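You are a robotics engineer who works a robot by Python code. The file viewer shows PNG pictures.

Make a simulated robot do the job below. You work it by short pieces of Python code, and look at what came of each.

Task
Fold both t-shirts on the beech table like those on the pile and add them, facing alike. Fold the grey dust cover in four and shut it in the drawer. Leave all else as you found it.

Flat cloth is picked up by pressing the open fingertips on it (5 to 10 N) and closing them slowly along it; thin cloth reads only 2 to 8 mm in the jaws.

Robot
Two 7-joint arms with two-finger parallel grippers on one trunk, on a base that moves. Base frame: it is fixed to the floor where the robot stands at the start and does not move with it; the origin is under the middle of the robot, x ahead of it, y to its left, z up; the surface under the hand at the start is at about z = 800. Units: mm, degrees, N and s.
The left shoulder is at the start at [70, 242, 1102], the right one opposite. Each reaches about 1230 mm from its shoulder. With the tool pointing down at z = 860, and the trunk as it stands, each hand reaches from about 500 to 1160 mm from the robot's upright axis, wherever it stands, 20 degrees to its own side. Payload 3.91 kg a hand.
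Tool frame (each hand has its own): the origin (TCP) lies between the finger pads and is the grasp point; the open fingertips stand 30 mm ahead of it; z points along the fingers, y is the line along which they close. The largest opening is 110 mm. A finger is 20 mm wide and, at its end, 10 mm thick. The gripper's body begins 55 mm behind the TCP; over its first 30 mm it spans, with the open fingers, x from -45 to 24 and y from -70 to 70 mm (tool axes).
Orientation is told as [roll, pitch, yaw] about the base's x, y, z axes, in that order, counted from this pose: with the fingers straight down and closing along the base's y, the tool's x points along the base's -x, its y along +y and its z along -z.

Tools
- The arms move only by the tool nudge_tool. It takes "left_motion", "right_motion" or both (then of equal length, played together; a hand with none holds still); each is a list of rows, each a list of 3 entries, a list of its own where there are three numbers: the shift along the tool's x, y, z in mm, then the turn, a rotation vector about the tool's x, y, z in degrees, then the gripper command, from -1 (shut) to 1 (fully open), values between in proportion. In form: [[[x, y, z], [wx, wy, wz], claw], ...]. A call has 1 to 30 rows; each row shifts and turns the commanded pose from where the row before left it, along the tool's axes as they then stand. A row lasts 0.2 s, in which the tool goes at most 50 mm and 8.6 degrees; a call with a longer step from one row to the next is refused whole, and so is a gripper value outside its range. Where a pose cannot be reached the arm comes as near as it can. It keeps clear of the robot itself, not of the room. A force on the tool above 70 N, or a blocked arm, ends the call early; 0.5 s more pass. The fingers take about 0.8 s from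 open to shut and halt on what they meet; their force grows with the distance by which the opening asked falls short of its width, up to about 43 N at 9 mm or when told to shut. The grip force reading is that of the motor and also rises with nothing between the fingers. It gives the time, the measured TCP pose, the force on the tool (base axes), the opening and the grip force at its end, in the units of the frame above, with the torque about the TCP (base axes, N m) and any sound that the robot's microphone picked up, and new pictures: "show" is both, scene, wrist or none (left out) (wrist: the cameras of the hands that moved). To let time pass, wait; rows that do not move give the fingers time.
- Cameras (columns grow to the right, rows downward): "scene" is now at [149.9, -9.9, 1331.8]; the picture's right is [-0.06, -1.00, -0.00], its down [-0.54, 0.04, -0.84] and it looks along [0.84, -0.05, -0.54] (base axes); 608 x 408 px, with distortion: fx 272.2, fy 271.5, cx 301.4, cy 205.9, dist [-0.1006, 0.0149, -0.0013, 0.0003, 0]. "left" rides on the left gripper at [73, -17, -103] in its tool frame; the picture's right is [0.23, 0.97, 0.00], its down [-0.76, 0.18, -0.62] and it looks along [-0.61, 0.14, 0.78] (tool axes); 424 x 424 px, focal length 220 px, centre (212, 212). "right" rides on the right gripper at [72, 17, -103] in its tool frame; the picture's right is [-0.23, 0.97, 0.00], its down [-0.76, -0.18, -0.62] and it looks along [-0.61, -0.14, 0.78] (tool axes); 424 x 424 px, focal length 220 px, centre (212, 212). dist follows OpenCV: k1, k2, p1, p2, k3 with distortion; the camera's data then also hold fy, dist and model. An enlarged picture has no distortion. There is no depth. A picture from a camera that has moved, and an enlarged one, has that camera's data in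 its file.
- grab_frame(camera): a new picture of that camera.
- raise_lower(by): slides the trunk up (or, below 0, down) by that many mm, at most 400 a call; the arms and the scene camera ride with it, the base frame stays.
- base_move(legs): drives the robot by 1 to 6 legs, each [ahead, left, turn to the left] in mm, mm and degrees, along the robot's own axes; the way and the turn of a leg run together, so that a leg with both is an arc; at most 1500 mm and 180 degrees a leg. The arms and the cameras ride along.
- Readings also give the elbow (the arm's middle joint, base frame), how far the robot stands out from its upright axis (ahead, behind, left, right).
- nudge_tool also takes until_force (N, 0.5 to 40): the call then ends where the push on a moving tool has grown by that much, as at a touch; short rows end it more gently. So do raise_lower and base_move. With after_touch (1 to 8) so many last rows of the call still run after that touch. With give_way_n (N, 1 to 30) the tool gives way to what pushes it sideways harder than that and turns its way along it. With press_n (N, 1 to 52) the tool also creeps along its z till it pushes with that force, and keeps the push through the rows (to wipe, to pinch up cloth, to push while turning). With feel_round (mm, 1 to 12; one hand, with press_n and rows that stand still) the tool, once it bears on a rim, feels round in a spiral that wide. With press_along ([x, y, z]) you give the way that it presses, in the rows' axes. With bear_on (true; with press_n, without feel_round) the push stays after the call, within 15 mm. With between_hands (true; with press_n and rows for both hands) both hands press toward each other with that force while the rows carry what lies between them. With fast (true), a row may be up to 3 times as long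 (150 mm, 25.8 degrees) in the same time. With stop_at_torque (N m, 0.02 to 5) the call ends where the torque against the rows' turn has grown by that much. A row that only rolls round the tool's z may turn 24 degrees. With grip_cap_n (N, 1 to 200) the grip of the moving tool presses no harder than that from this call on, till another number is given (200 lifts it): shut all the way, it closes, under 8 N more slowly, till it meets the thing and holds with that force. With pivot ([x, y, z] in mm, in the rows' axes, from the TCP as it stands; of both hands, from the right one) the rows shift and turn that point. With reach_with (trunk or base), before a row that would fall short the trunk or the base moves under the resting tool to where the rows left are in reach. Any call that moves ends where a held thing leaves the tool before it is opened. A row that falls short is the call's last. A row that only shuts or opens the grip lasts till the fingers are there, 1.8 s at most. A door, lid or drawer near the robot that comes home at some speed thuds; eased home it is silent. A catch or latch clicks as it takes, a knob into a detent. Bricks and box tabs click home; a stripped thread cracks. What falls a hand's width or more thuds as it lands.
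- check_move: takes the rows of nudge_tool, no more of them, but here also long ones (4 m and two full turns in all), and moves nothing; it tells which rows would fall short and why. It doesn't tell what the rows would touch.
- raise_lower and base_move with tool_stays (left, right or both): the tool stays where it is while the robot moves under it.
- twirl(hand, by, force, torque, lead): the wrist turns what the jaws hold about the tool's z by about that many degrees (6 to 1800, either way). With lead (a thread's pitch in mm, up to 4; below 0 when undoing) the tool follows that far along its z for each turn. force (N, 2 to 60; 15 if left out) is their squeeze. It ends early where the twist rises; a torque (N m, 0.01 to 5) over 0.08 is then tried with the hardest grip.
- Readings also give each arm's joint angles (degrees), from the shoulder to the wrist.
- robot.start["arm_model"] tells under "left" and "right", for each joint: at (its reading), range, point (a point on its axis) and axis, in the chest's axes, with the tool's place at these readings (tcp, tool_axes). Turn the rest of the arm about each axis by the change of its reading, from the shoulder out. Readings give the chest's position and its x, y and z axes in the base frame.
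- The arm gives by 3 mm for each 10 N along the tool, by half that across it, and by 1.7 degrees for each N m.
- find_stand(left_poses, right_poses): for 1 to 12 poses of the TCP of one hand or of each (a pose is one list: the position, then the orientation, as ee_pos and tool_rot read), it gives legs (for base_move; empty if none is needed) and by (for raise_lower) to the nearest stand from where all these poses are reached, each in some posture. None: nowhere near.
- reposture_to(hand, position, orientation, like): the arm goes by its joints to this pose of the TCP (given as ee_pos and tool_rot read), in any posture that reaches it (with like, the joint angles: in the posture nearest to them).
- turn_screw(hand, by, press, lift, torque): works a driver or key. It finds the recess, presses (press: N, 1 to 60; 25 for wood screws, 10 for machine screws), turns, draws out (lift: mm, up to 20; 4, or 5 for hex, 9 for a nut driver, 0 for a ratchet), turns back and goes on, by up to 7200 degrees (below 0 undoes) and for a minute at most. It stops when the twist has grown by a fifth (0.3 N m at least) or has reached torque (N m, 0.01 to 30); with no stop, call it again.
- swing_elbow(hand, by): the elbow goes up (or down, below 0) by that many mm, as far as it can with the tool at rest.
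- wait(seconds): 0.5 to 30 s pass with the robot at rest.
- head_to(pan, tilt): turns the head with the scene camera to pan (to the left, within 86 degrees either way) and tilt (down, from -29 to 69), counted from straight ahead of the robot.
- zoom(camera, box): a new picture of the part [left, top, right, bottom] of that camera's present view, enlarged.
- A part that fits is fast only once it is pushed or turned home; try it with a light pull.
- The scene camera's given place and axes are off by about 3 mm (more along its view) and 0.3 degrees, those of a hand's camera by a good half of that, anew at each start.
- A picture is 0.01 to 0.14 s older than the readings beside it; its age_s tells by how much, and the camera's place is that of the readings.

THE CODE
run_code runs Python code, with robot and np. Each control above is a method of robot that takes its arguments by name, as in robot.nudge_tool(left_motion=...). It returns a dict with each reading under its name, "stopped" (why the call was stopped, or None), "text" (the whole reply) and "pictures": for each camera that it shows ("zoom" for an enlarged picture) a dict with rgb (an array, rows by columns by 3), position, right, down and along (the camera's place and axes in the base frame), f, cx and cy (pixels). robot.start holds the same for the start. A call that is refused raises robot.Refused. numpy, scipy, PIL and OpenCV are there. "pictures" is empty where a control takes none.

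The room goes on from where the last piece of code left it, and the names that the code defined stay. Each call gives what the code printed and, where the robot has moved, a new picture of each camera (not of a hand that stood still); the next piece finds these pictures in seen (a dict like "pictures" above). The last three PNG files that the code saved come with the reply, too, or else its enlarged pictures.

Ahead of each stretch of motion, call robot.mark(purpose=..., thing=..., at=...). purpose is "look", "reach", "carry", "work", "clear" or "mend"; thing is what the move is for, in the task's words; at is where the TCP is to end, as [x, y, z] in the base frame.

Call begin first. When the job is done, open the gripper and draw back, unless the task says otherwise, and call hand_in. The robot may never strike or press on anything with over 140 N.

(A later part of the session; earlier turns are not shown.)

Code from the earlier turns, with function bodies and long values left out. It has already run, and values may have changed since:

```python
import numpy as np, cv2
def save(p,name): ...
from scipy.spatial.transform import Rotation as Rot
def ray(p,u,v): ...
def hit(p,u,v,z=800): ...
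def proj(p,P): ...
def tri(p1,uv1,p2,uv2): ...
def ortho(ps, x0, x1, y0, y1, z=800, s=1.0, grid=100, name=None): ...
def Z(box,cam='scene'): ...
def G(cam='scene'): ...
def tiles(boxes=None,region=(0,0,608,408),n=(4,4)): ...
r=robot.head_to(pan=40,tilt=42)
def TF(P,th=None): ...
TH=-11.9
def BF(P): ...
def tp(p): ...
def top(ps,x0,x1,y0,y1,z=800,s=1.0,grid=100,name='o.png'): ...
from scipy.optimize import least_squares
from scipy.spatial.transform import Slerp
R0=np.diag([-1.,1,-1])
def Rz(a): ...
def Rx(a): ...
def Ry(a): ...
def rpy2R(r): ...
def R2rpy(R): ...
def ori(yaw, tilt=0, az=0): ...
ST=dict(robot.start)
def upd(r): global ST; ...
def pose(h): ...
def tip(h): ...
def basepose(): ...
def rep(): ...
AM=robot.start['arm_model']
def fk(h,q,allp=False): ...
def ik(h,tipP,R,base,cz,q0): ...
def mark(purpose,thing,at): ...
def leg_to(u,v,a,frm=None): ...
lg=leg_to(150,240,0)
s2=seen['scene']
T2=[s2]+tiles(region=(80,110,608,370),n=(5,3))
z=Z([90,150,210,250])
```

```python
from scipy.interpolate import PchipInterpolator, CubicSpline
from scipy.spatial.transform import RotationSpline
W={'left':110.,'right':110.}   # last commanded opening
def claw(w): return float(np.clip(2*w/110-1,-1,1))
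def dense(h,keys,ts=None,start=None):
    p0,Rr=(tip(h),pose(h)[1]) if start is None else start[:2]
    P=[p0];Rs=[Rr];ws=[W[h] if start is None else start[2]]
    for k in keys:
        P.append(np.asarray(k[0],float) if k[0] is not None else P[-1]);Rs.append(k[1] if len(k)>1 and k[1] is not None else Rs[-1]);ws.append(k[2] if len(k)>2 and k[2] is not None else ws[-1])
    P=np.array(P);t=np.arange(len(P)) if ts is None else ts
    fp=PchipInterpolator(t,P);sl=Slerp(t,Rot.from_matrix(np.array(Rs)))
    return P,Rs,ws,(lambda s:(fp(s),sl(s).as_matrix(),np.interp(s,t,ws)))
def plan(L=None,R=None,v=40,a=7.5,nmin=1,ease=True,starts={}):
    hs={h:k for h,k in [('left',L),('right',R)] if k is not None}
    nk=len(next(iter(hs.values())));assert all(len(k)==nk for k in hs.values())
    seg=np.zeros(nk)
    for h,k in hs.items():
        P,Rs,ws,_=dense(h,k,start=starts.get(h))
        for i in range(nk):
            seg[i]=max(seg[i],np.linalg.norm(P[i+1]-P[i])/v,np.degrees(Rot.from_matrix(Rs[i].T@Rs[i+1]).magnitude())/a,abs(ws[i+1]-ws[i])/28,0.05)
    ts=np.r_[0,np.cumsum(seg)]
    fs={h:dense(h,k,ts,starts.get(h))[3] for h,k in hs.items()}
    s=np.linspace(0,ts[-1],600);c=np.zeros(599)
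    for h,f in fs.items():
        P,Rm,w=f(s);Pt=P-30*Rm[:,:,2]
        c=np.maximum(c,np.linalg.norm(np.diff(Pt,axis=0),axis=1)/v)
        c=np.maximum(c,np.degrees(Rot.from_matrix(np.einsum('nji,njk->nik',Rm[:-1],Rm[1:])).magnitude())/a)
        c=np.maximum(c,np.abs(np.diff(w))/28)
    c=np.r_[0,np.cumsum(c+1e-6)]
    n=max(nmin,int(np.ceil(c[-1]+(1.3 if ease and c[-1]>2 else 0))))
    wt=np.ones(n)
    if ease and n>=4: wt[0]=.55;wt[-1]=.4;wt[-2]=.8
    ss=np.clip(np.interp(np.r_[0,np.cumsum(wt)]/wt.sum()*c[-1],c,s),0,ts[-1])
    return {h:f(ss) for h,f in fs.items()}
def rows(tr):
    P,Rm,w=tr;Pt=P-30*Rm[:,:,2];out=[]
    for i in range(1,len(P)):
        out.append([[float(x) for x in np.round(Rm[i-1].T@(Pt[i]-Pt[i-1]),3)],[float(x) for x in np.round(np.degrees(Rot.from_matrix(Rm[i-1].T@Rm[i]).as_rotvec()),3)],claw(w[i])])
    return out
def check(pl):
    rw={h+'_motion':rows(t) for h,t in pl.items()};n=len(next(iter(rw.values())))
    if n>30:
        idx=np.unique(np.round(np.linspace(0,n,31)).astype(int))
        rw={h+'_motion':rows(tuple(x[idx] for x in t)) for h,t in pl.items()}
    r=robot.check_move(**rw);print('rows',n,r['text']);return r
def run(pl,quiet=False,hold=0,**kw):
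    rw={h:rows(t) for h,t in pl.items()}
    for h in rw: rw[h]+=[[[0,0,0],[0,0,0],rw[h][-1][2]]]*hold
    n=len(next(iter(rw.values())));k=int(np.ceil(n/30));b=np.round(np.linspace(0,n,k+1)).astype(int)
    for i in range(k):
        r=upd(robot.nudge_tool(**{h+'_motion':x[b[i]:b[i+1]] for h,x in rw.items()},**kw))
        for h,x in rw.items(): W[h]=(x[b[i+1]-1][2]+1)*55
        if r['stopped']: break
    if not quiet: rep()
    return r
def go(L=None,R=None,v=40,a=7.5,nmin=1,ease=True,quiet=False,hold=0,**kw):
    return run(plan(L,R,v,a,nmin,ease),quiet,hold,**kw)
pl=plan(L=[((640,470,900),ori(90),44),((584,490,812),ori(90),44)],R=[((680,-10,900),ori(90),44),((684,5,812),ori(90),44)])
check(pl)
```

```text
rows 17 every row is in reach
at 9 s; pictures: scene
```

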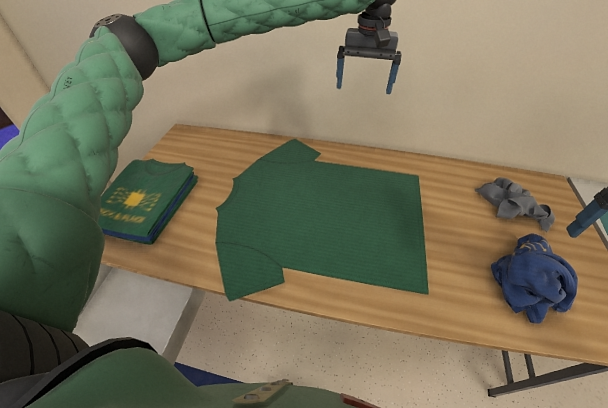

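```python
mark('reach','green t-shirt, near sleeve and hem corner',[584,490,842])
run(pl)
```

```text
t=13.4 stop=None base=[1.605e+02 2.452e+02 2.000e-01] chest z=1302
 l tip=[583.  490.8 813.2] zax=[-0.  0. -1.] yax=[-1.  0.  0.] F=[0.1 0.  0. ] w=43.0 g=0.0 J=[  64   64 -103  138 -125   76  -10] el=[ 465  957 1177]
 r tip=[683.8   6.1 813.9] zax=[ 0.  0. -1.] yax=[-1.  0. -0.] F=[-0.3 -0.1  0. ] w=43.0 g=0.1 J=[ 33  56 -59 128  55 -92 -27] el=[ 421 -424 1034]
  > left joints allow a turn about the tool's z of: [170.0, -190.0]
  > right joints allow a turn about the tool's z of: [220.0, -150.0]
at 13 s; pictures: scene, right, left
```

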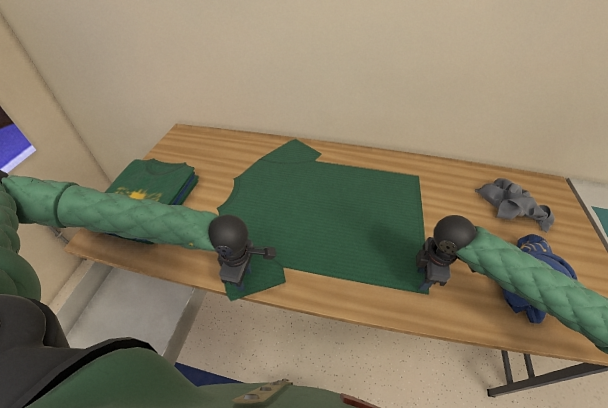

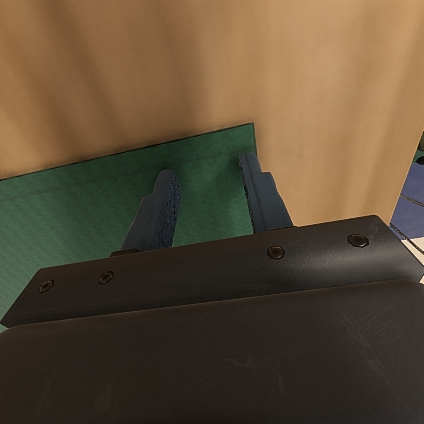

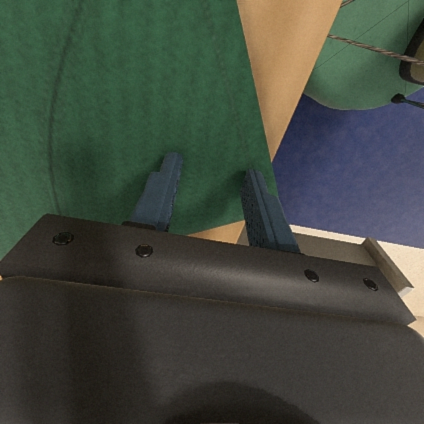

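```python
def still(h,n): return [[[0,0,0],[0,0,0],claw(W[h])]]*n
def pinch(hs,dy={},f=7,pre=6,step=6,quiet=False):
    # press, then close slowly; dy: total shift along tool y while closing
    if pre:
        upd(robot.nudge_tool(**{h+'_motion':still(h,pre) for h in hs},press_n=f))
        if not quiet: rep()
    n=int(np.ceil(max(W[h] for h in hs)/step));rw={}
    for h in hs:
        ws=np.linspace(W[h],0,n+1)[1:]
        rw[h+'_motion']=[[[0,dy.get(h,0)/n,0],[0,0,0],claw(w)] for w in ws]+[[[0,0,0],[0,0,0],-1]]*2
    upd(robot.nudge_tool(**rw,press_n=f))
    for h in hs: W[h]=0.
    rep()
mark('reach','green t-shirt, near sleeve and hem corner',[604,490,832])
pinch(['left','right'],{'left':-18,'right':-18})
```

```text
t=14.9 stop=None base=[1.606e+02 2.452e+02 2.000e-01] chest z=1302
 l tip=[583.  490.7 802.6] zax=[-0.  0. -1.] yax=[-1.  0.  0.] F=[-0.   0.5  4. ] w=43.0 g=0.0 J=[  64   63 -103  137 -126   76  -10] el=[ 465  955 1172]
 r tip=[683.6   6.  801.7] zax=[ 0.01  0.   -1.  ] yax=[-1.    0.   -0.01] F=[ 0.3 -0.3  3.2] w=43.0 g=0.0 J=[ 32  55 -59 127  54 -92 -28] el=[ 418 -424 1031]
  > left joints allow a turn about the tool's z of: [180.0, -190.0]
  > right joints allow a turn about the tool's z of: [220.0, -150.0]
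t=17.1 stop=None base=[1.605e+02 2.452e+02 2.000e-01] chest z=1302
 l tip=[599.4 490.5 802.5] zax=[-0.01 -0.   -1.  ] yax=[-1.    0.    0.01] F=[-2.4  0.   7.5] w=3.1 g=42.9 J=[  64   63 -102  136 -124   75  -12] el=[ 471  953 1173]
 r tip=[700.2   6.5 801.6] zax=[-0.  0. -1.] yax=[-1. -0.  0.] F=[-2.5  0.5  7.2] w=3.5 g=42.7 J=[ 33  54 -59 125  55 -92 -29] el=[ 427 -418 1028]
  > left joints allow a turn about the tool's z of: [170.0, -190.0]
  > right joints allow a turn about the tool's z of: [220.0, -150.0]
at 17 s; pictures: scene, right, left
```

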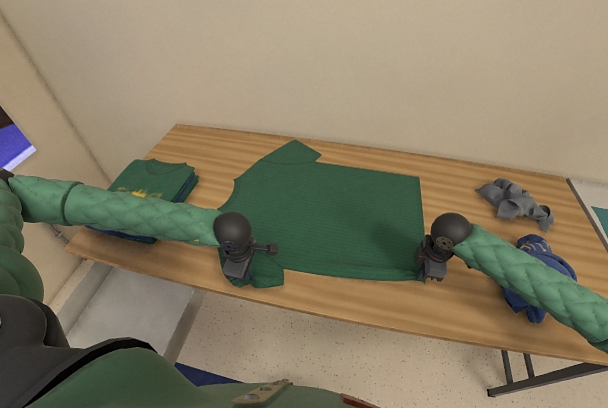

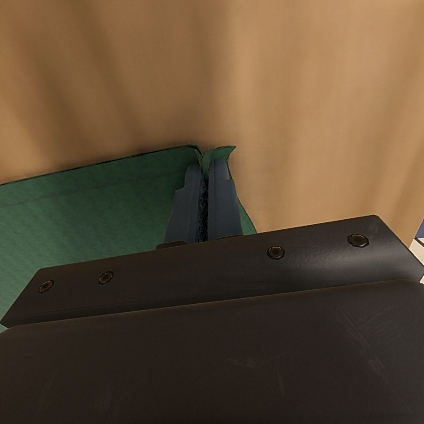

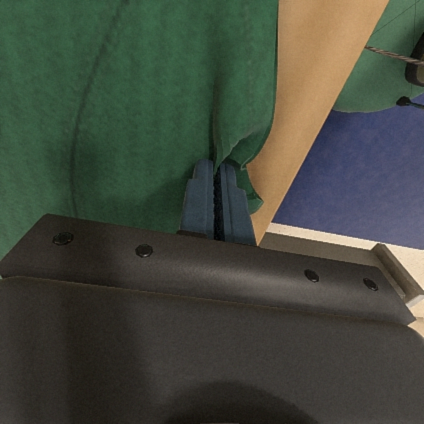

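```python
def arc(p0,p1,h,yaw,az,tilt,n=8,t0=0):
    p0=np.array(p0,float);p1=np.array(p1,float);ks=[]
    for i in range(1,n+1):
        f=i/n;ph=np.pi*f
        p=p0+(p1-p0)*(1-np.cos(ph))/2;p[2]=p0[2]+(p1[2]-p0[2])*f+h*np.sin(ph)
        ks.append((p,ori(yaw,t0+(tilt-t0)*min(1,f*1.1),az)))
    return ks
Lk=arc(tip('left'),(928,490,820),125,90,180,42);Rk=arc(tip('right'),(830,6,818),50,90,180,42)
pl=plan(Lk,Rk,v=25);r=check(pl)
if 'every row' in r['text']:
    mark('work','green t-shirt, near side',[948,490,842]);run(pl)
```

```text
rows 21 every row is in reach
t=21.7 stop=None base=[1.606e+02 2.452e+02 2.000e-01] chest z=1301
 l tip=[929.3 490.5 820.2] zax=[-0.66 -0.   -0.75] yax=[-0.75 -0.    0.66] F=[-0.2 -0.4  0.2] w=2.9 g=43.0 J=[ 73  34 -95  70 -74 104 -52] el=[ 671  757 1158]
 r tip=[831.1   5.2 816.4] zax=[-0.66 -0.01 -0.75] yax=[-0.75  0.    0.66] F=[ 0.4 -0.   0.2] w=3.4 g=43.3 J=[  65   41  -86   87  101 -105  -42] el=[ 614 -325 1120]
  > left joints allow a turn about the tool's z of: [120.0, -230.0]
  > right joints allow a turn about the tool's z of: [220.0, -130.0]
at 22 s; pictures: scene, right, left
```

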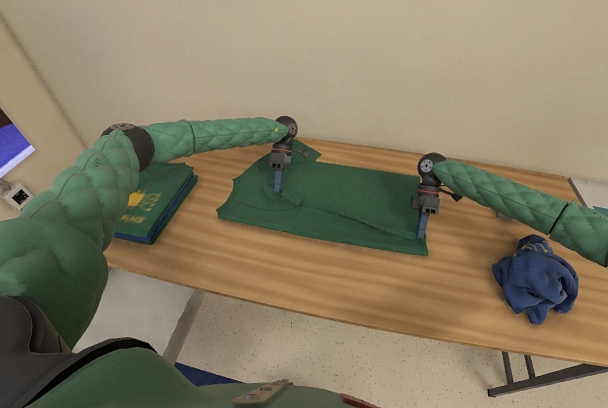

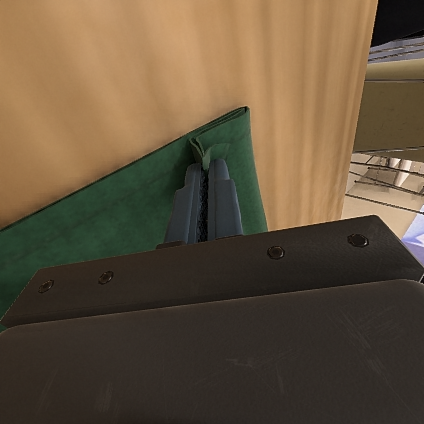

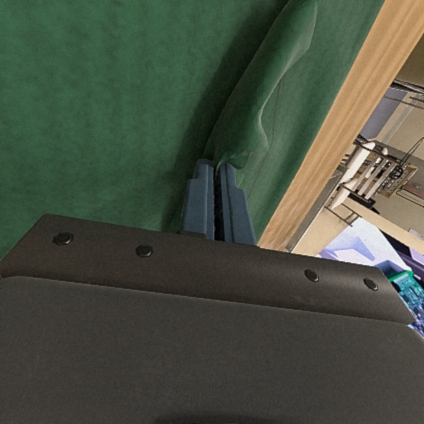

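```python
def look(x0,x1,y0,y1,z=802,s=1.2,name='o.png',n=(3,2),grid=100):
    p=G();q=tp(p)
    xs,ys=np.meshgrid(np.linspace(x0,x1,9),np.linspace(y0,y1,9))
    uv=proj(q,np.stack([xs,ys,0*xs+z],-1)).reshape(-1,2);uv=uv[np.isfinite(uv).all(1)]
    l,t=np.clip(uv.min(0),0,[600,400]);r_,b=np.clip(uv.max(0),0,[608,408])
    T=[p]+tiles(region=(l,t,r_,b),n=n)
    top(T,x0,x1,y0,y1,z=z,s=s,name=name,grid=grid);return T
def zat(P,size=120,name='z.png',cam='scene'):
    p=tp(G(cam));u,v=proj(p,P);H,Wd=p['rgb'].shape[:2];hh=size*H/Wd
    l=np.clip(u-size/2,0,Wd-size);t=np.clip(v-hh/2,0,H-hh)
    z=Z([l,t,l+size,t+hh],cam)
    if name: save(z,name)
    return tp(z)
_=look(650,1330,-100,780)
_=zat([900,480,820],110)
```

```text
at 22 s; pictures: o.png, z.png
```

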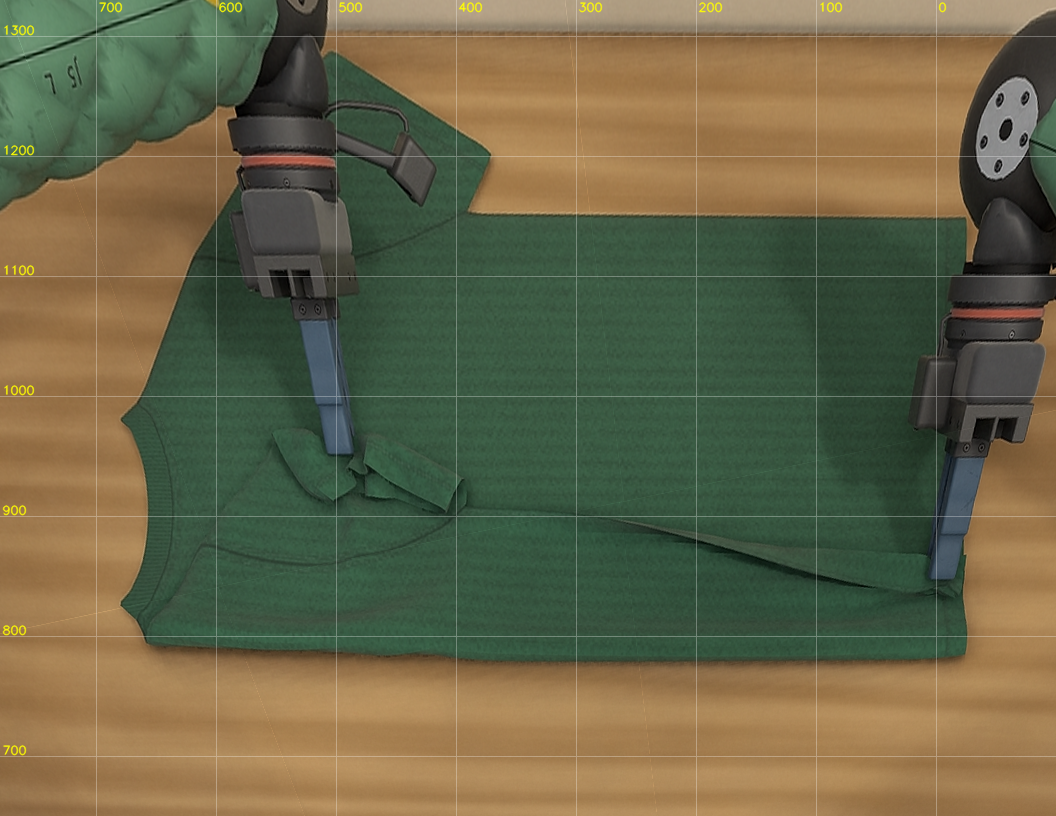

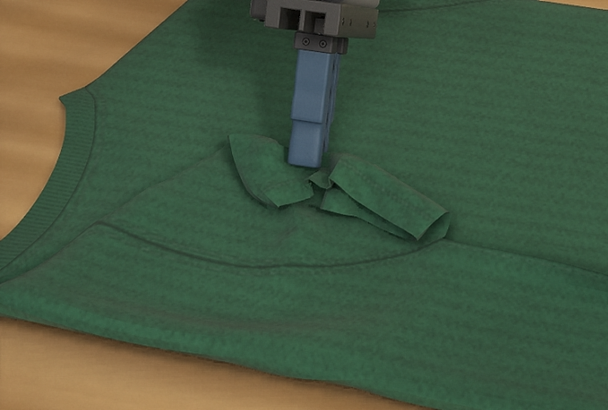

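```python
Ro=ori(90,42,180)
Lk=[((850,490,925),ori(90,30,180)),((783,490,987),ori(90,20,180)),((757,490,960),ori(90,20,180)),((840,490,889),ori(90,35,180)),((914,490,816),Ro)]
Rk=[((800,6,850),ori(90,30,180)),((772,6,877),ori(90,20,180)),((755,6,858),ori(90,20,180)),((783,6,838),ori(90,35,180)),((808,6,814),Ro)]
pl=plan(Lk,Rk,v=25);r=check(pl)
if 'every row' in r['text']:
    mark('mend','green t-shirt, near side',[934,490,838]);run(pl)
    _=look(650,1330,-100,780)
```

```text
rows 22 every row is in reach
t=27.4 stop=None base=[1.605e+02 2.452e+02 2.000e-01] chest z=1302
 l tip=[913.4 491.2 816.3] zax=[-0.67  0.   -0.74] yax=[-0.74 -0.    0.67] F=[-0.6 -0.4 -0.3] w=2.9 g=43.1 J=[ 72  34 -96  72 -74 104 -51] el=[ 667  764 1159]
 r tip=[807.8   6.1 814.2] zax=[-0.67  0.01 -0.74] yax=[-0.74 -0.    0.67] F=[0.2 0.  0.1] w=3.4 g=43.0 J=[  64   43  -86   90  102 -104  -41] el=[ 603 -337 1119]
  > left joints allow a turn about the tool's z of: [120.0, -230.0]
  > right joints allow a turn about the tool's z of: [220.0, -130.0]
at 28 s; pictures: scene, right, left, o.png
```

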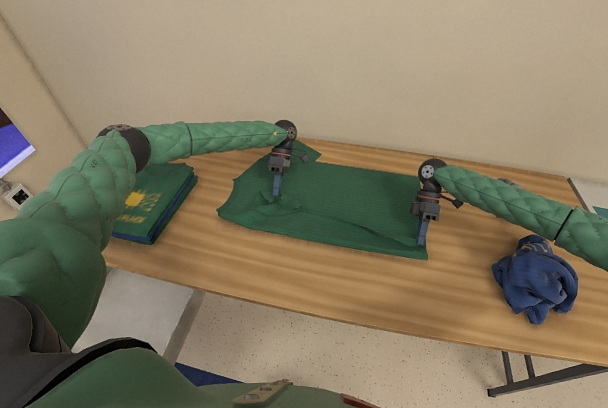

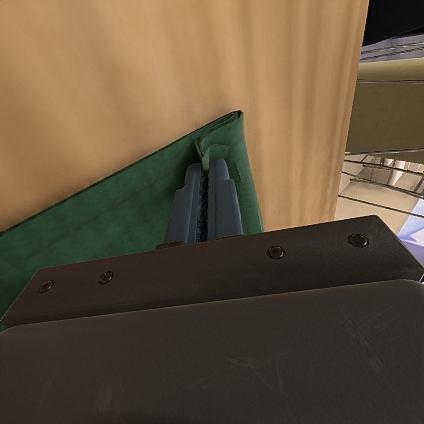

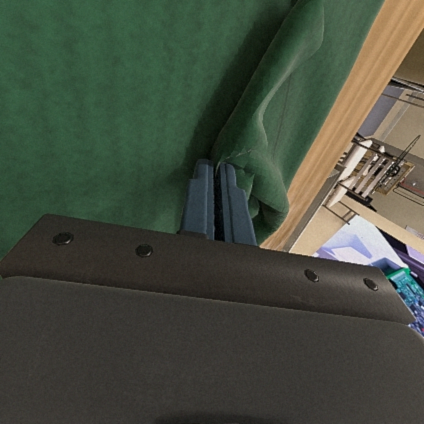

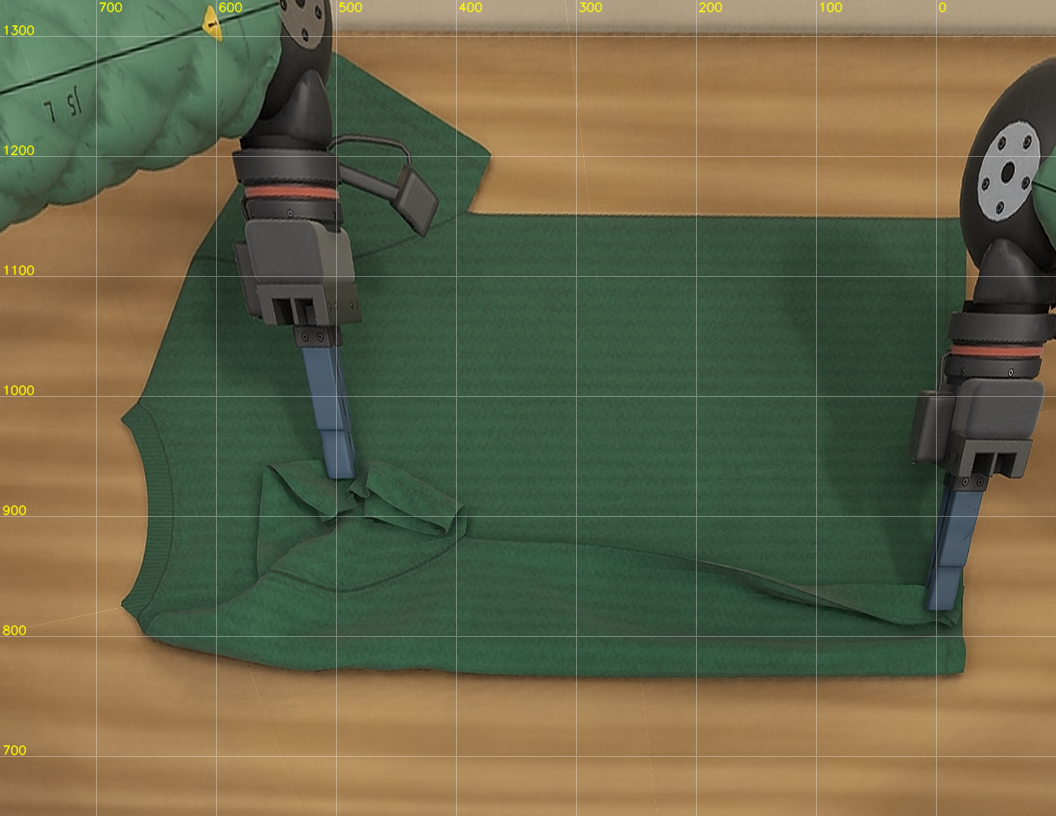

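```python
_=zat([860,560,810],110)
_=zat([810,40,810],110,name='z2.png')
```

```text
at 28 s; pictures: z.png, z2.png
```

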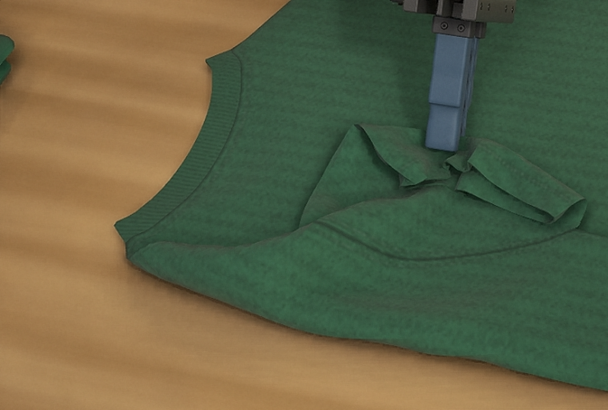

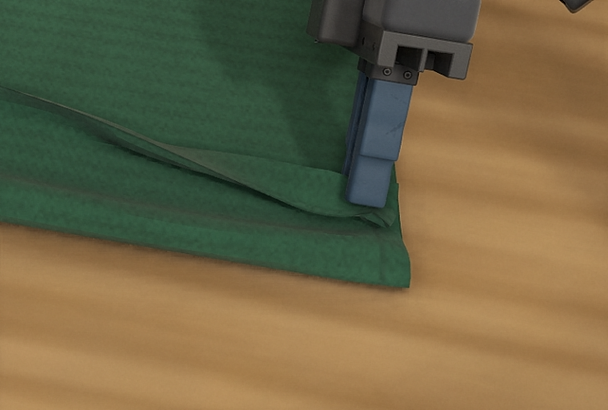

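```python
mark('clear','green t-shirt',[1050,490,910])
def rel(h,az,w=36,d=45,up=22):
    p=tip(h);R=pose(h)[1];y=R[:,1]*np.sign(R[2,1]);e=np.array([np.cos(np.radians(az)),np.sin(np.radians(az)),0])
    p1=p+y*(w-3)/2
    return [(p1,R,w),(p1+e*d+[0,0,up*0.3],R,w)]
Lk=rel('left',0)+[((1060,490,880),ori(90,10,180),40)]
Rk=rel('right',0)+[((980,6,870),ori(90,10,180),40)]
pl=plan(Lk,Rk,v=25);r=check(pl)
if 'every row' in r['text']:
    run(pl)
    _=look(650,1330,-100,780)
```

```text
rows 10 every row is in reach
t=30.5 stop=None base=[1.606e+02 2.452e+02 2.000e-01] chest z=1302
 l tip=[1059.8  489.5  879.5] zax=[-0.18 -0.   -0.98] yax=[-0.98 -0.    0.18] F=[-0.1  0.1 -0.2] w=38.9 g=0.1 J=[ 79  34 -93  72 -90  86 -52] el=[ 681  764 1212]
 r tip=[980.3   6.7 869.7] zax=[-0.17 -0.   -0.98] yax=[-0.98  0.    0.17] F=[-0.1 -0.3  0.2] w=39.4 g=0.0 J=[ 71  41 -84  86  83 -90 -44] el=[ 635 -322 1167]
  > left joints allow a turn about the tool's z of: [110.0, -220.0]
  > right joints allow a turn about the tool's z of: [220.0, -120.0]
at 31 s; pictures: scene, right, left, o.png
```

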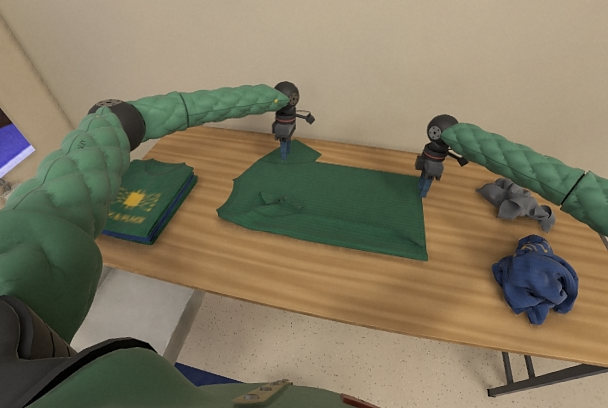

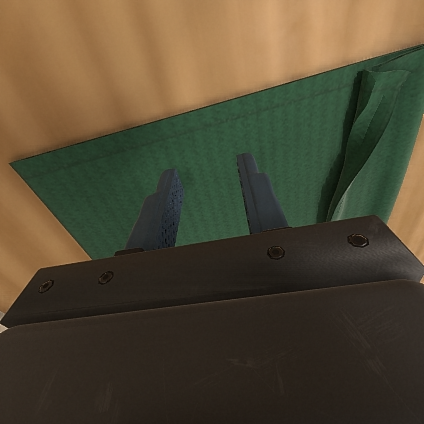

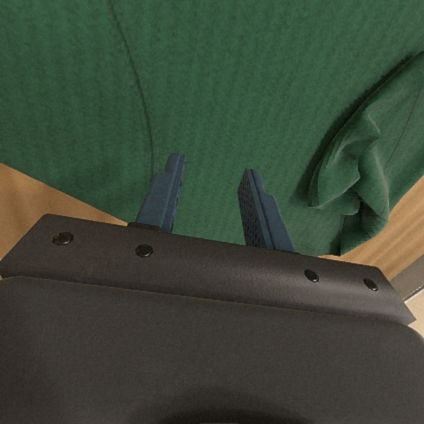

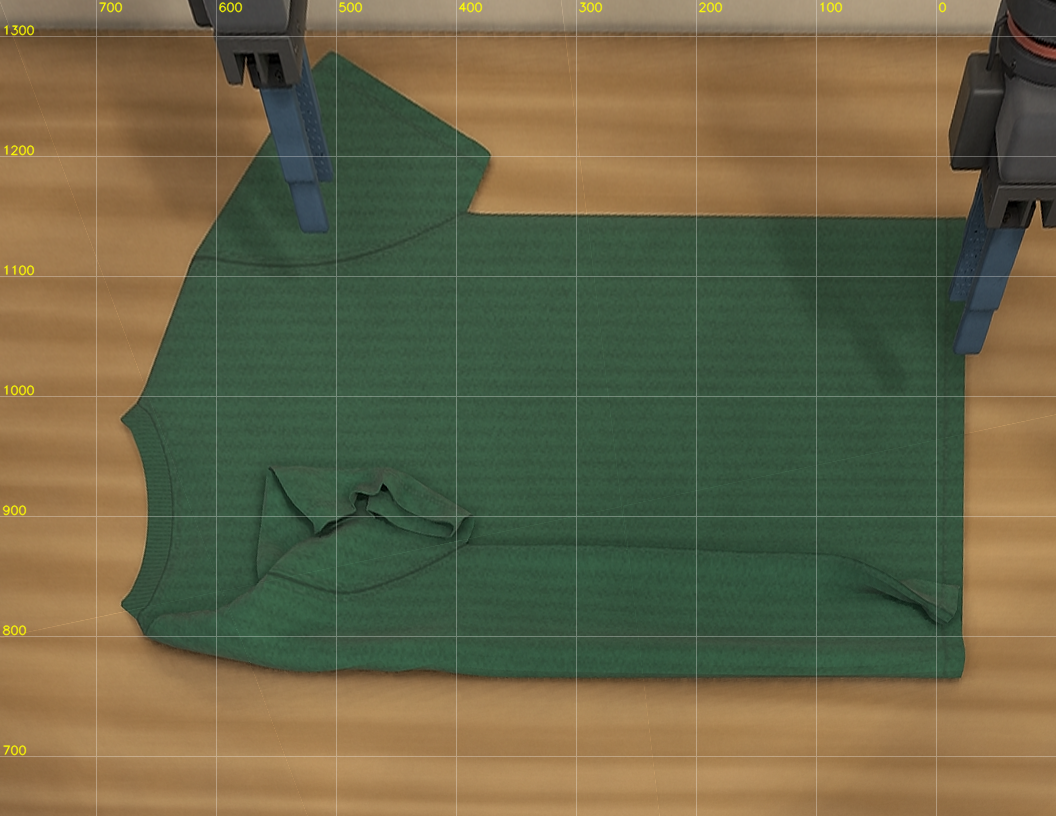

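```python
upd(robot.wait(seconds=0.5)) if False else None
pl=plan(L=[((1195,503,845),ori(90),40),((1227,505,807),ori(90),40)],R=[((1100,2,840),ori(90),38),((1124,2,807),ori(90),38)],v=35)
r=check(pl)
if 'every row' in r['text']:
    mark('reach','green t-shirt, far sleeve and hem corner',[1210,505,832]);run(pl,quiet=True)
    pinch(['left','right'],{'left':17,'right':16},pre=5)
```

```text
rows 7 every row is in reach
t=34.1 stop=None base=[1.606e+02 2.452e+02 2.000e-01] chest z=1301
 l tip=[1227.6  504.3  802.3] zax=[-0.  0. -1.] yax=[-1.    0.01  0.  ] F=[0.3 1.  7.3] w=38.9 g=0.0 J=[ 75  14 -91  27 -92  74 -77] el=[ 739  581 1165]
 r tip=[1123.     2.9  800.7] zax=[-0.01 -0.   -1.  ] yax=[-1.   -0.    0.01] F=[-1.2  0.   7. ] w=36.5 g=1.0 J=[ 70  30 -84  62  76 -78 -57] el=[ 684 -232 1139]
  > left joints allow a turn about the tool's z of: [90.0, -260.0]
  > right joints allow a turn about the tool's z of: [230.0, -110.0]
t=36.1 stop=None base=[1.606e+02 2.452e+02 2.000e-01] chest z=1301
 l tip=[1211.1  503.9  802.4] zax=[ 0.  0. -1.] yax=[-1.    0.01  0.  ] F=[ 1.9 -0.1  7. ] w=3.4 g=39.2 J=[ 75  18 -92  36 -93  74 -72] el=[ 731  621 1167]
 r tip=[1108.4    2.8  800.8] zax=[-0.  0. -1.] yax=[-1. -0.  0.] F=[ 1.8 -0.1  6.7] w=6.2 g=4.7 J=[ 69  31 -83  66  75 -78 -55] el=[ 675 -246 1137]
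  > left joints allow a turn about the tool's z of: [90.0, -240.0]
  > right joints allow a turn about the tool's z of: [230.0, -110.0]
at 36 s; pictures: scene, right, left
```

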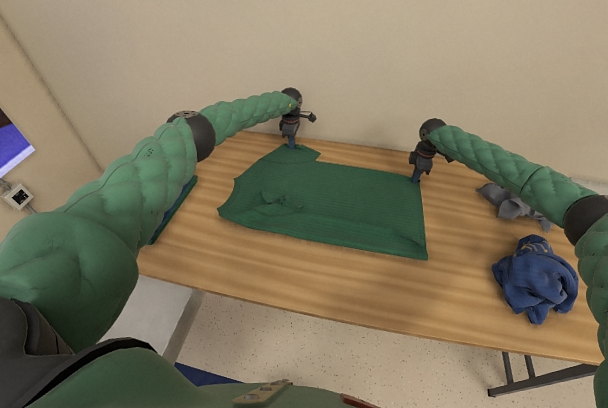

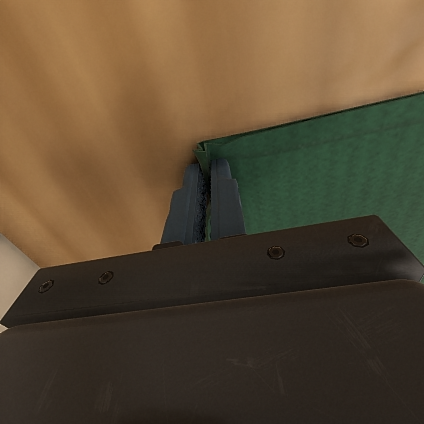

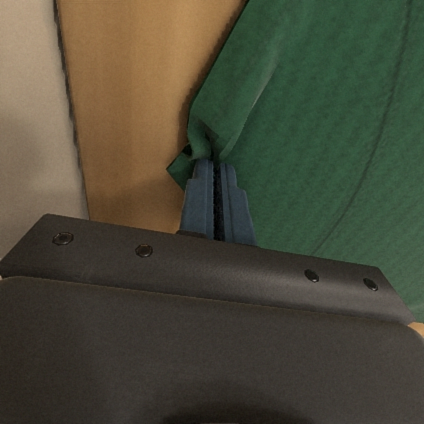

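```python
def tripath(p0,d,r,hend,yaw,az,tilt,z0=None,dv=np.zeros(3),t0=0):
    # p0 start tip, d unit direction of travel, r distance to the crease
    p0=np.array(p0,float);d=np.array(d,float);ks=[]
    if z0 is None: z0=p0[2]
    tot=2*r-hend
    for s,h,f in [(0.42*r,0.5*r,.15),(0.82*r,0.86*r,.35),(1.0*r,0.93*r,.45),(1.17*r,0.83*r,.55),((1.17*r+tot)/2,2*r-(1.17*r+tot)/2,.8),(tot,hend,1)]:
        p=p0+d*s+np.array(dv)*s/tot;p[2]=z0+h
        ks.append((p,ori(yaw,t0+(tilt-t0)*f,az)))
    return ks
for tl in [42,35,28]:
    Lk=tripath(tip('left'),[-1,0,0],165,20,90,0,tl);Rk=tripath(tip('right'),[-1,0,0],62,13,90,0,40)
    pl=plan(Lk,Rk,v=25);r=check(pl)
    if 'every row' in r['text']: break
print(tl)
if 'every row' in r['text']:
    mark('work','green t-shirt, far side',[885,504,845]);run(pl)
    _=look(650,1330,-100,780)
```

```text
rows 20 every row is in reach
42
t=40.7 stop=None base=[1.606e+02 2.452e+02 2.000e-01] chest z=1301
 l tip=[900.3 504.5 819.2] zax=[ 0.67  0.   -0.74] yax=[-0.74 -0.   -0.67] F=[-0.   0.1  0.9] w=3.2 g=39.0 J=[  66   56  -99  117 -161   60   -5] el=[ 523  918 1163]
 r tip=[996.2   3.4 810.4] zax=[ 0.64 -0.   -0.77] yax=[-0.77 -0.   -0.64] F=[-0.2  0.1  0.6] w=3.6 g=42.7 J=[ 59  49 -85 104  27 -59 -18] el=[ 553 -382 1110]
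  > left joints allow a turn about the tool's z of: [200.0, -210.0]
  > right joints allow a turn about the tool's z of: [270.0, -200.0]
at 41 s; pictures: scene, right, left, o.png
```

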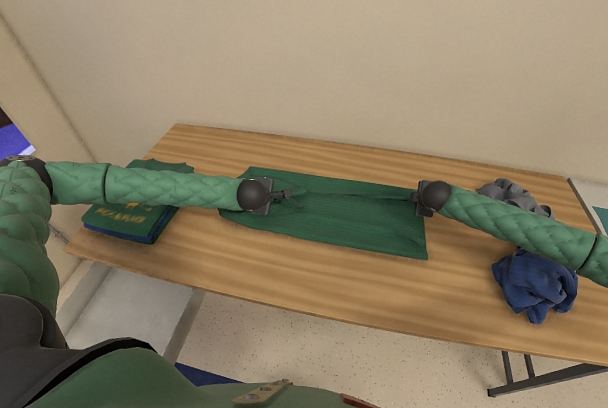

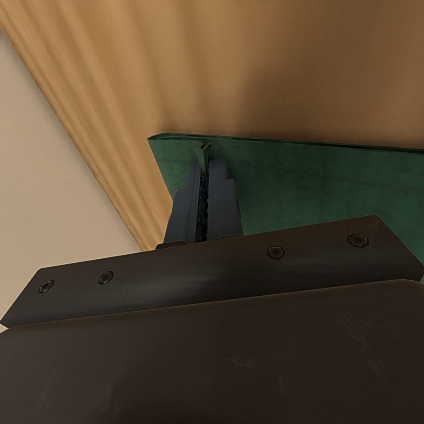

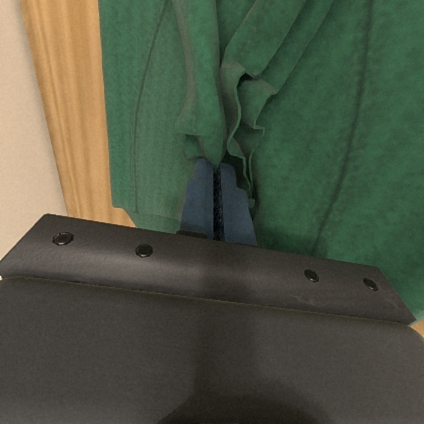

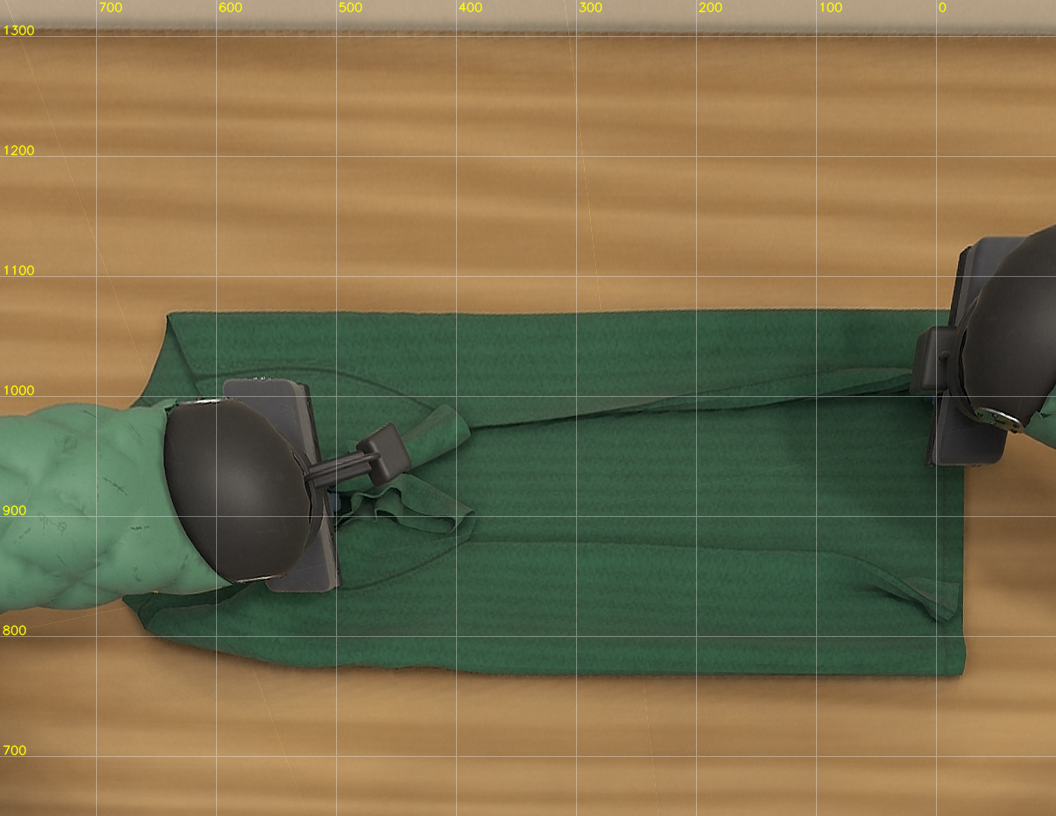

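```python
pl=plan(L=[((885,504,828),ori(90,38,0)),((863,504,826),ori(90,35,0))],R=[((978,3,815),ori(90,40,0)),((958,3,813),ori(90,40,0))],v=12)
r=check(pl)
if 'every row' in r['text']:
    mark('work','green t-shirt, far side',[846,504,850]);run(pl)
    _=look(650,1330,-100,780,z=806)
```

```text
rows 5 every row is in reach
t=42.2 stop=None base=[1.606e+02 2.452e+02 2.000e-01] chest z=1301
 l tip=[863.4 504.2 826. ] zax=[ 0.57 -0.   -0.82] yax=[-0.82 -0.01 -0.57] F=[0.3 0.2 0.7] w=3.2 g=38.5 J=[  68   58  -99  120 -152   62   -8] el=[ 515  927 1175]
 r tip=[958.3   2.6 813.2] zax=[ 0.64 -0.   -0.77] yax=[-0.77 -0.   -0.64] F=[-0.6  0.2  0.3] w=3.5 g=43.0 J=[ 58  52 -86 109  25 -61 -16] el=[ 536 -398 1114]
  > left joints allow a turn about the tool's z of: [190.0, -230.0]
  > right joints allow a turn about the tool's z of: [270.0, -200.0]
at 42 s; pictures: scene, right, left, o.png
```

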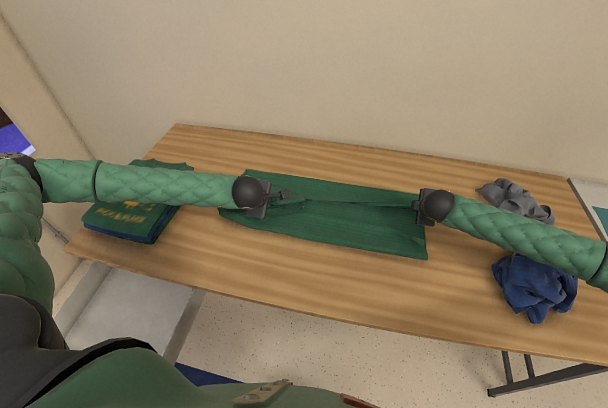

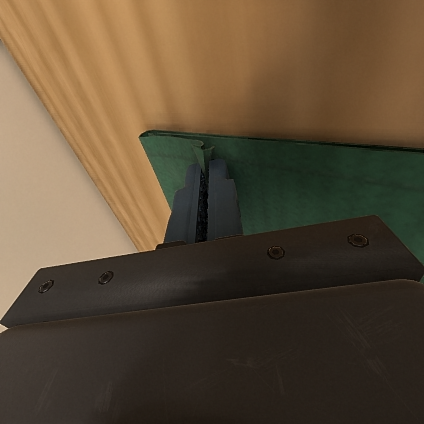

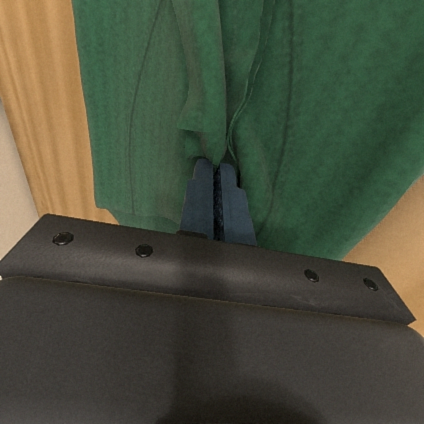

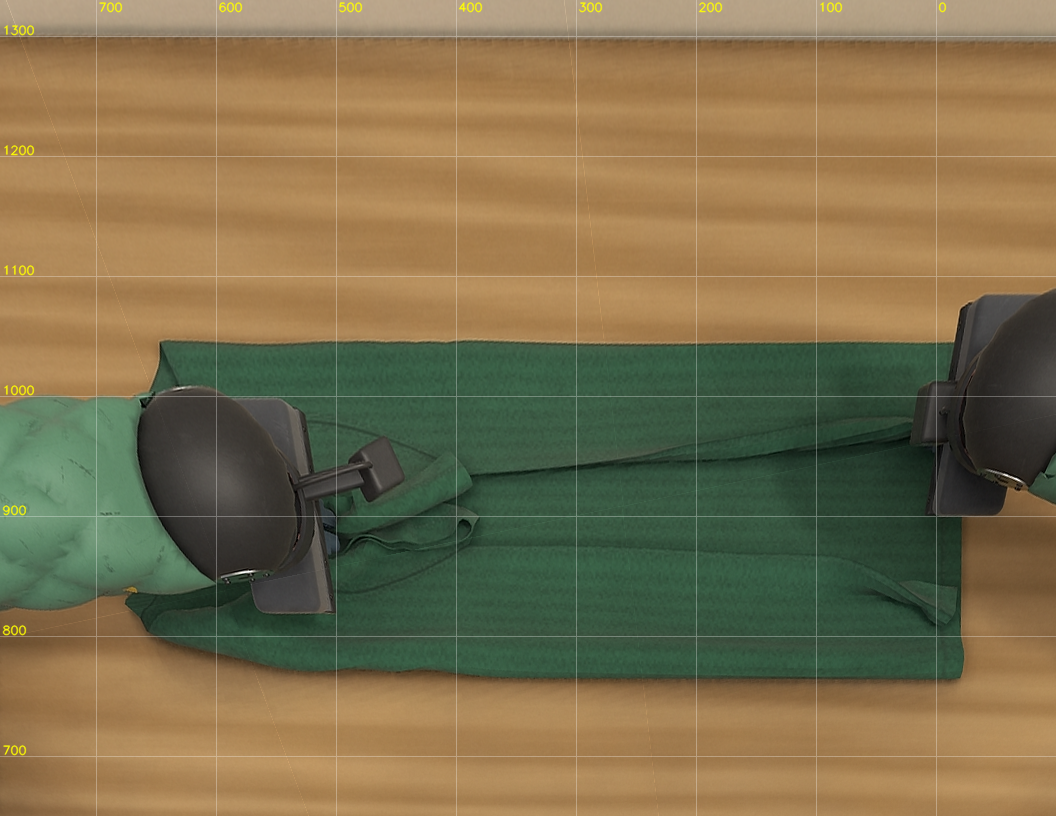

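```python
lr=rel('left',180,w=32,d=30,up=40)
Lk=[lr[0],lr[1],((860,520,875),ori(75,10,0),40),((960,590,900),ori(35),40)]
Rk=[((945,3,808),ori(90,8,0),30),((900,3,805),ori(90),30),((880,40,850),ori(80),40),((830,250,900),ori(40),40)]
pl=plan(Lk,Rk,v=30);r=check(pl)
if 'every row' in r['text']:
    mark('clear','green t-shirt',[960,590,930]);run(pl)
    _=look(650,1130,-100,780,z=806)
    _=zat([900,20,805],90)
```

```text
rows 19 every row is in reach
t=47.1 stop=None base=[1.606e+02 2.453e+02 2.000e-01] chest z=1301
 l tip=[959.9 589.3 900.1] zax=[ 0.    0.01 -1.  ] yax=[-0.57  0.82  0.  ] F=[-0.   0.2 -0.2] w=40.1 g=0.1 J=[  85   52 -102   96  -96   74 -100] el=[ 579  896 1264]
 r tip=[830.1 249.6 898.7] zax=[ 0. -0. -1.] yax=[-0.64  0.77 -0.01] F=[-0.1 -0.1  0.2] w=39.8 g=0.0 J=[ 66  30 -82 109  69 -93  37] el=[ 674 -231 1112]
  > left joints allow a turn about the tool's z of: [70.0, -270.0]
  > right joints allow a turn about the tool's z of: [150.0, -210.0]
at 47 s; pictures: scene, right, left, o.png, z.png
```

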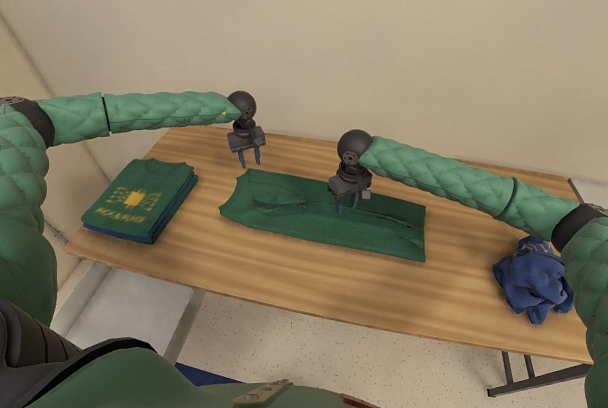

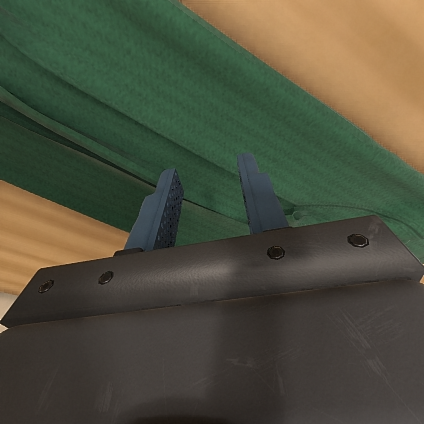

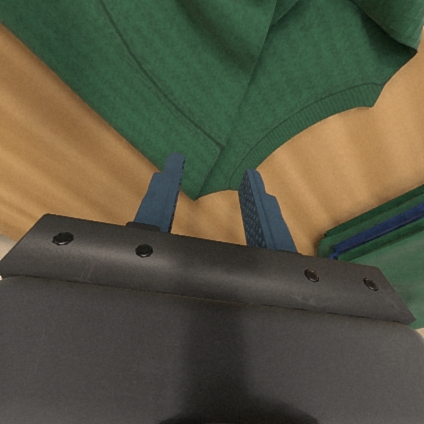

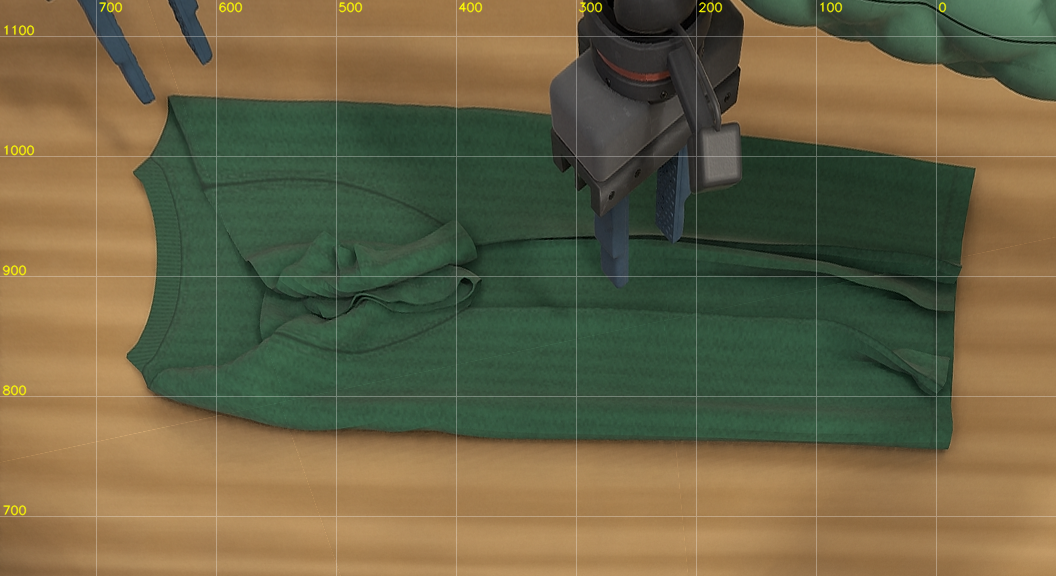

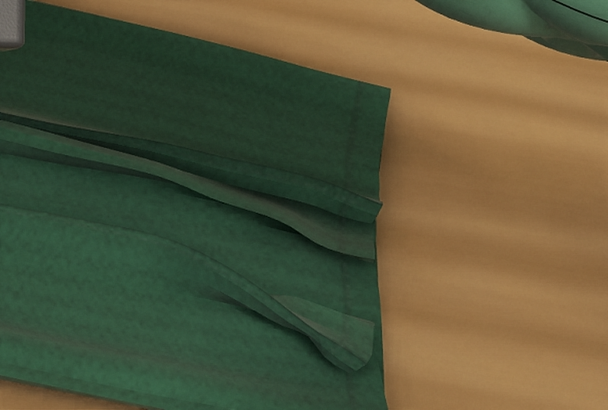

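```python
def slide(h,d,f=3,pre=5,step=12,yawturn=0):
    R=pose(h)[1];d=np.array(d,float);n=int(np.ceil(np.linalg.norm(d)/step))
    rw=still(h,pre)+[[list(R.T@d/n),[0,0,0],claw(W[h])]]*n
    upd(robot.nudge_tool(**{h+'_motion':rw},press_n=f));rep()
mark('mend','green t-shirt, far hem corner',[965,25,833])
go(R=[((935,70,860),ori(5),50),((965,25,812),ori(0),50)],quiet=True)
mark('mend','green t-shirt, far hem corner',[1017,34,833])
slide('right',[52,9,0])
_=look(650,1130,-100,780,z=806)
```

```text
t=52.1 stop=None base=[1.605e+02 2.452e+02 2.000e-01] chest z=1302
 l tip=[960.2 588.9 900.1] zax=[ 0.    0.01 -1.  ] yax=[-0.57  0.82  0.  ] F=[0.2 0.2 0.1] w=40.1 g=0.1 J=[  85   53 -102   96  -96   74 -100] el=[ 579  896 1265]
 r tip=[1017.1   34.5  804.4] zax=[-0.    0.01 -1.  ] yax=[0.   1.   0.01] F=[-0.7 -0.   1.5] w=47.8 g=0.0 J=[ 62  37 -75  83  68 -84  44] el=[ 629 -290 1096]
  > right joints allow a turn about the tool's z of: [180.0, -220.0]
at 52 s; pictures: scene, right, o.png
```

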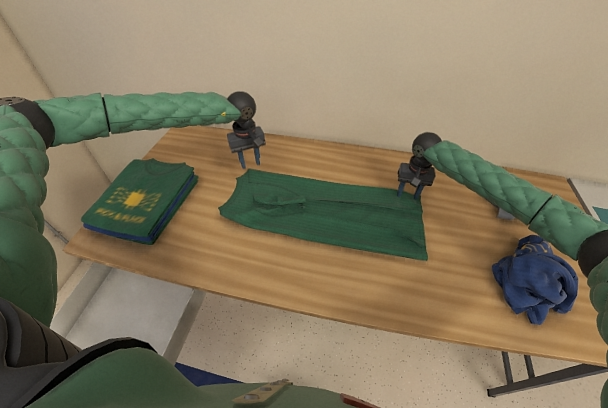

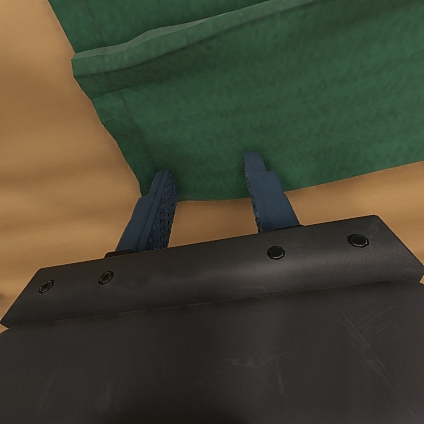

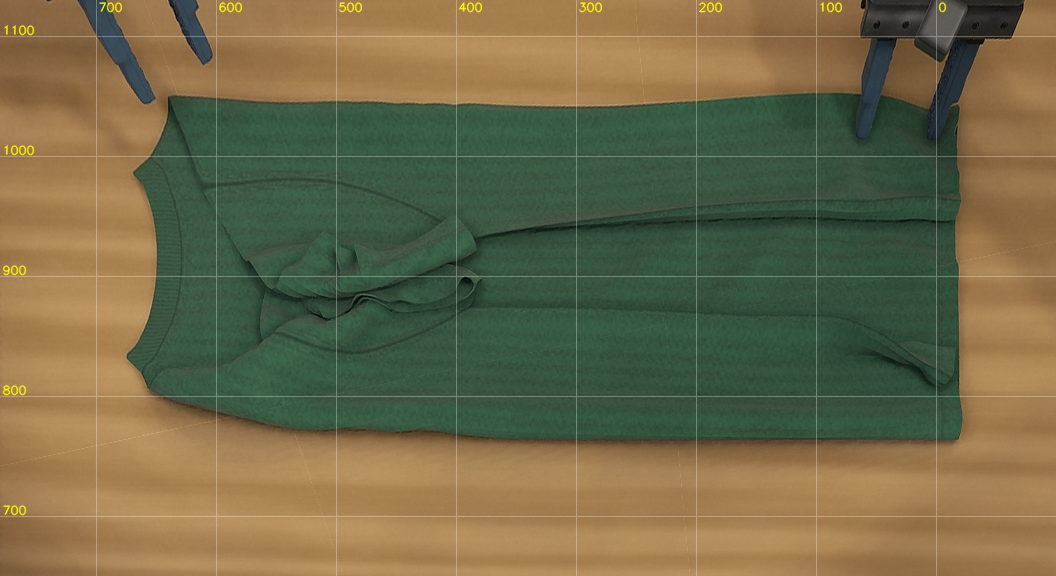

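```python
zs=zat([895,470,810],100)
pl_=tp(G('left'));save(G('left'),'l.png')
a=top([G('left')],750,1080,350,720,z=808,s=1.8,name=None);b=top([Z([230,180,330,247])],750,1080,350,720,z=808,s=1.8,name=None)
save(np.hstack([a,b]),'o.png')
```

```text
at 52 s; pictures: z.png, l.png, o.png
```

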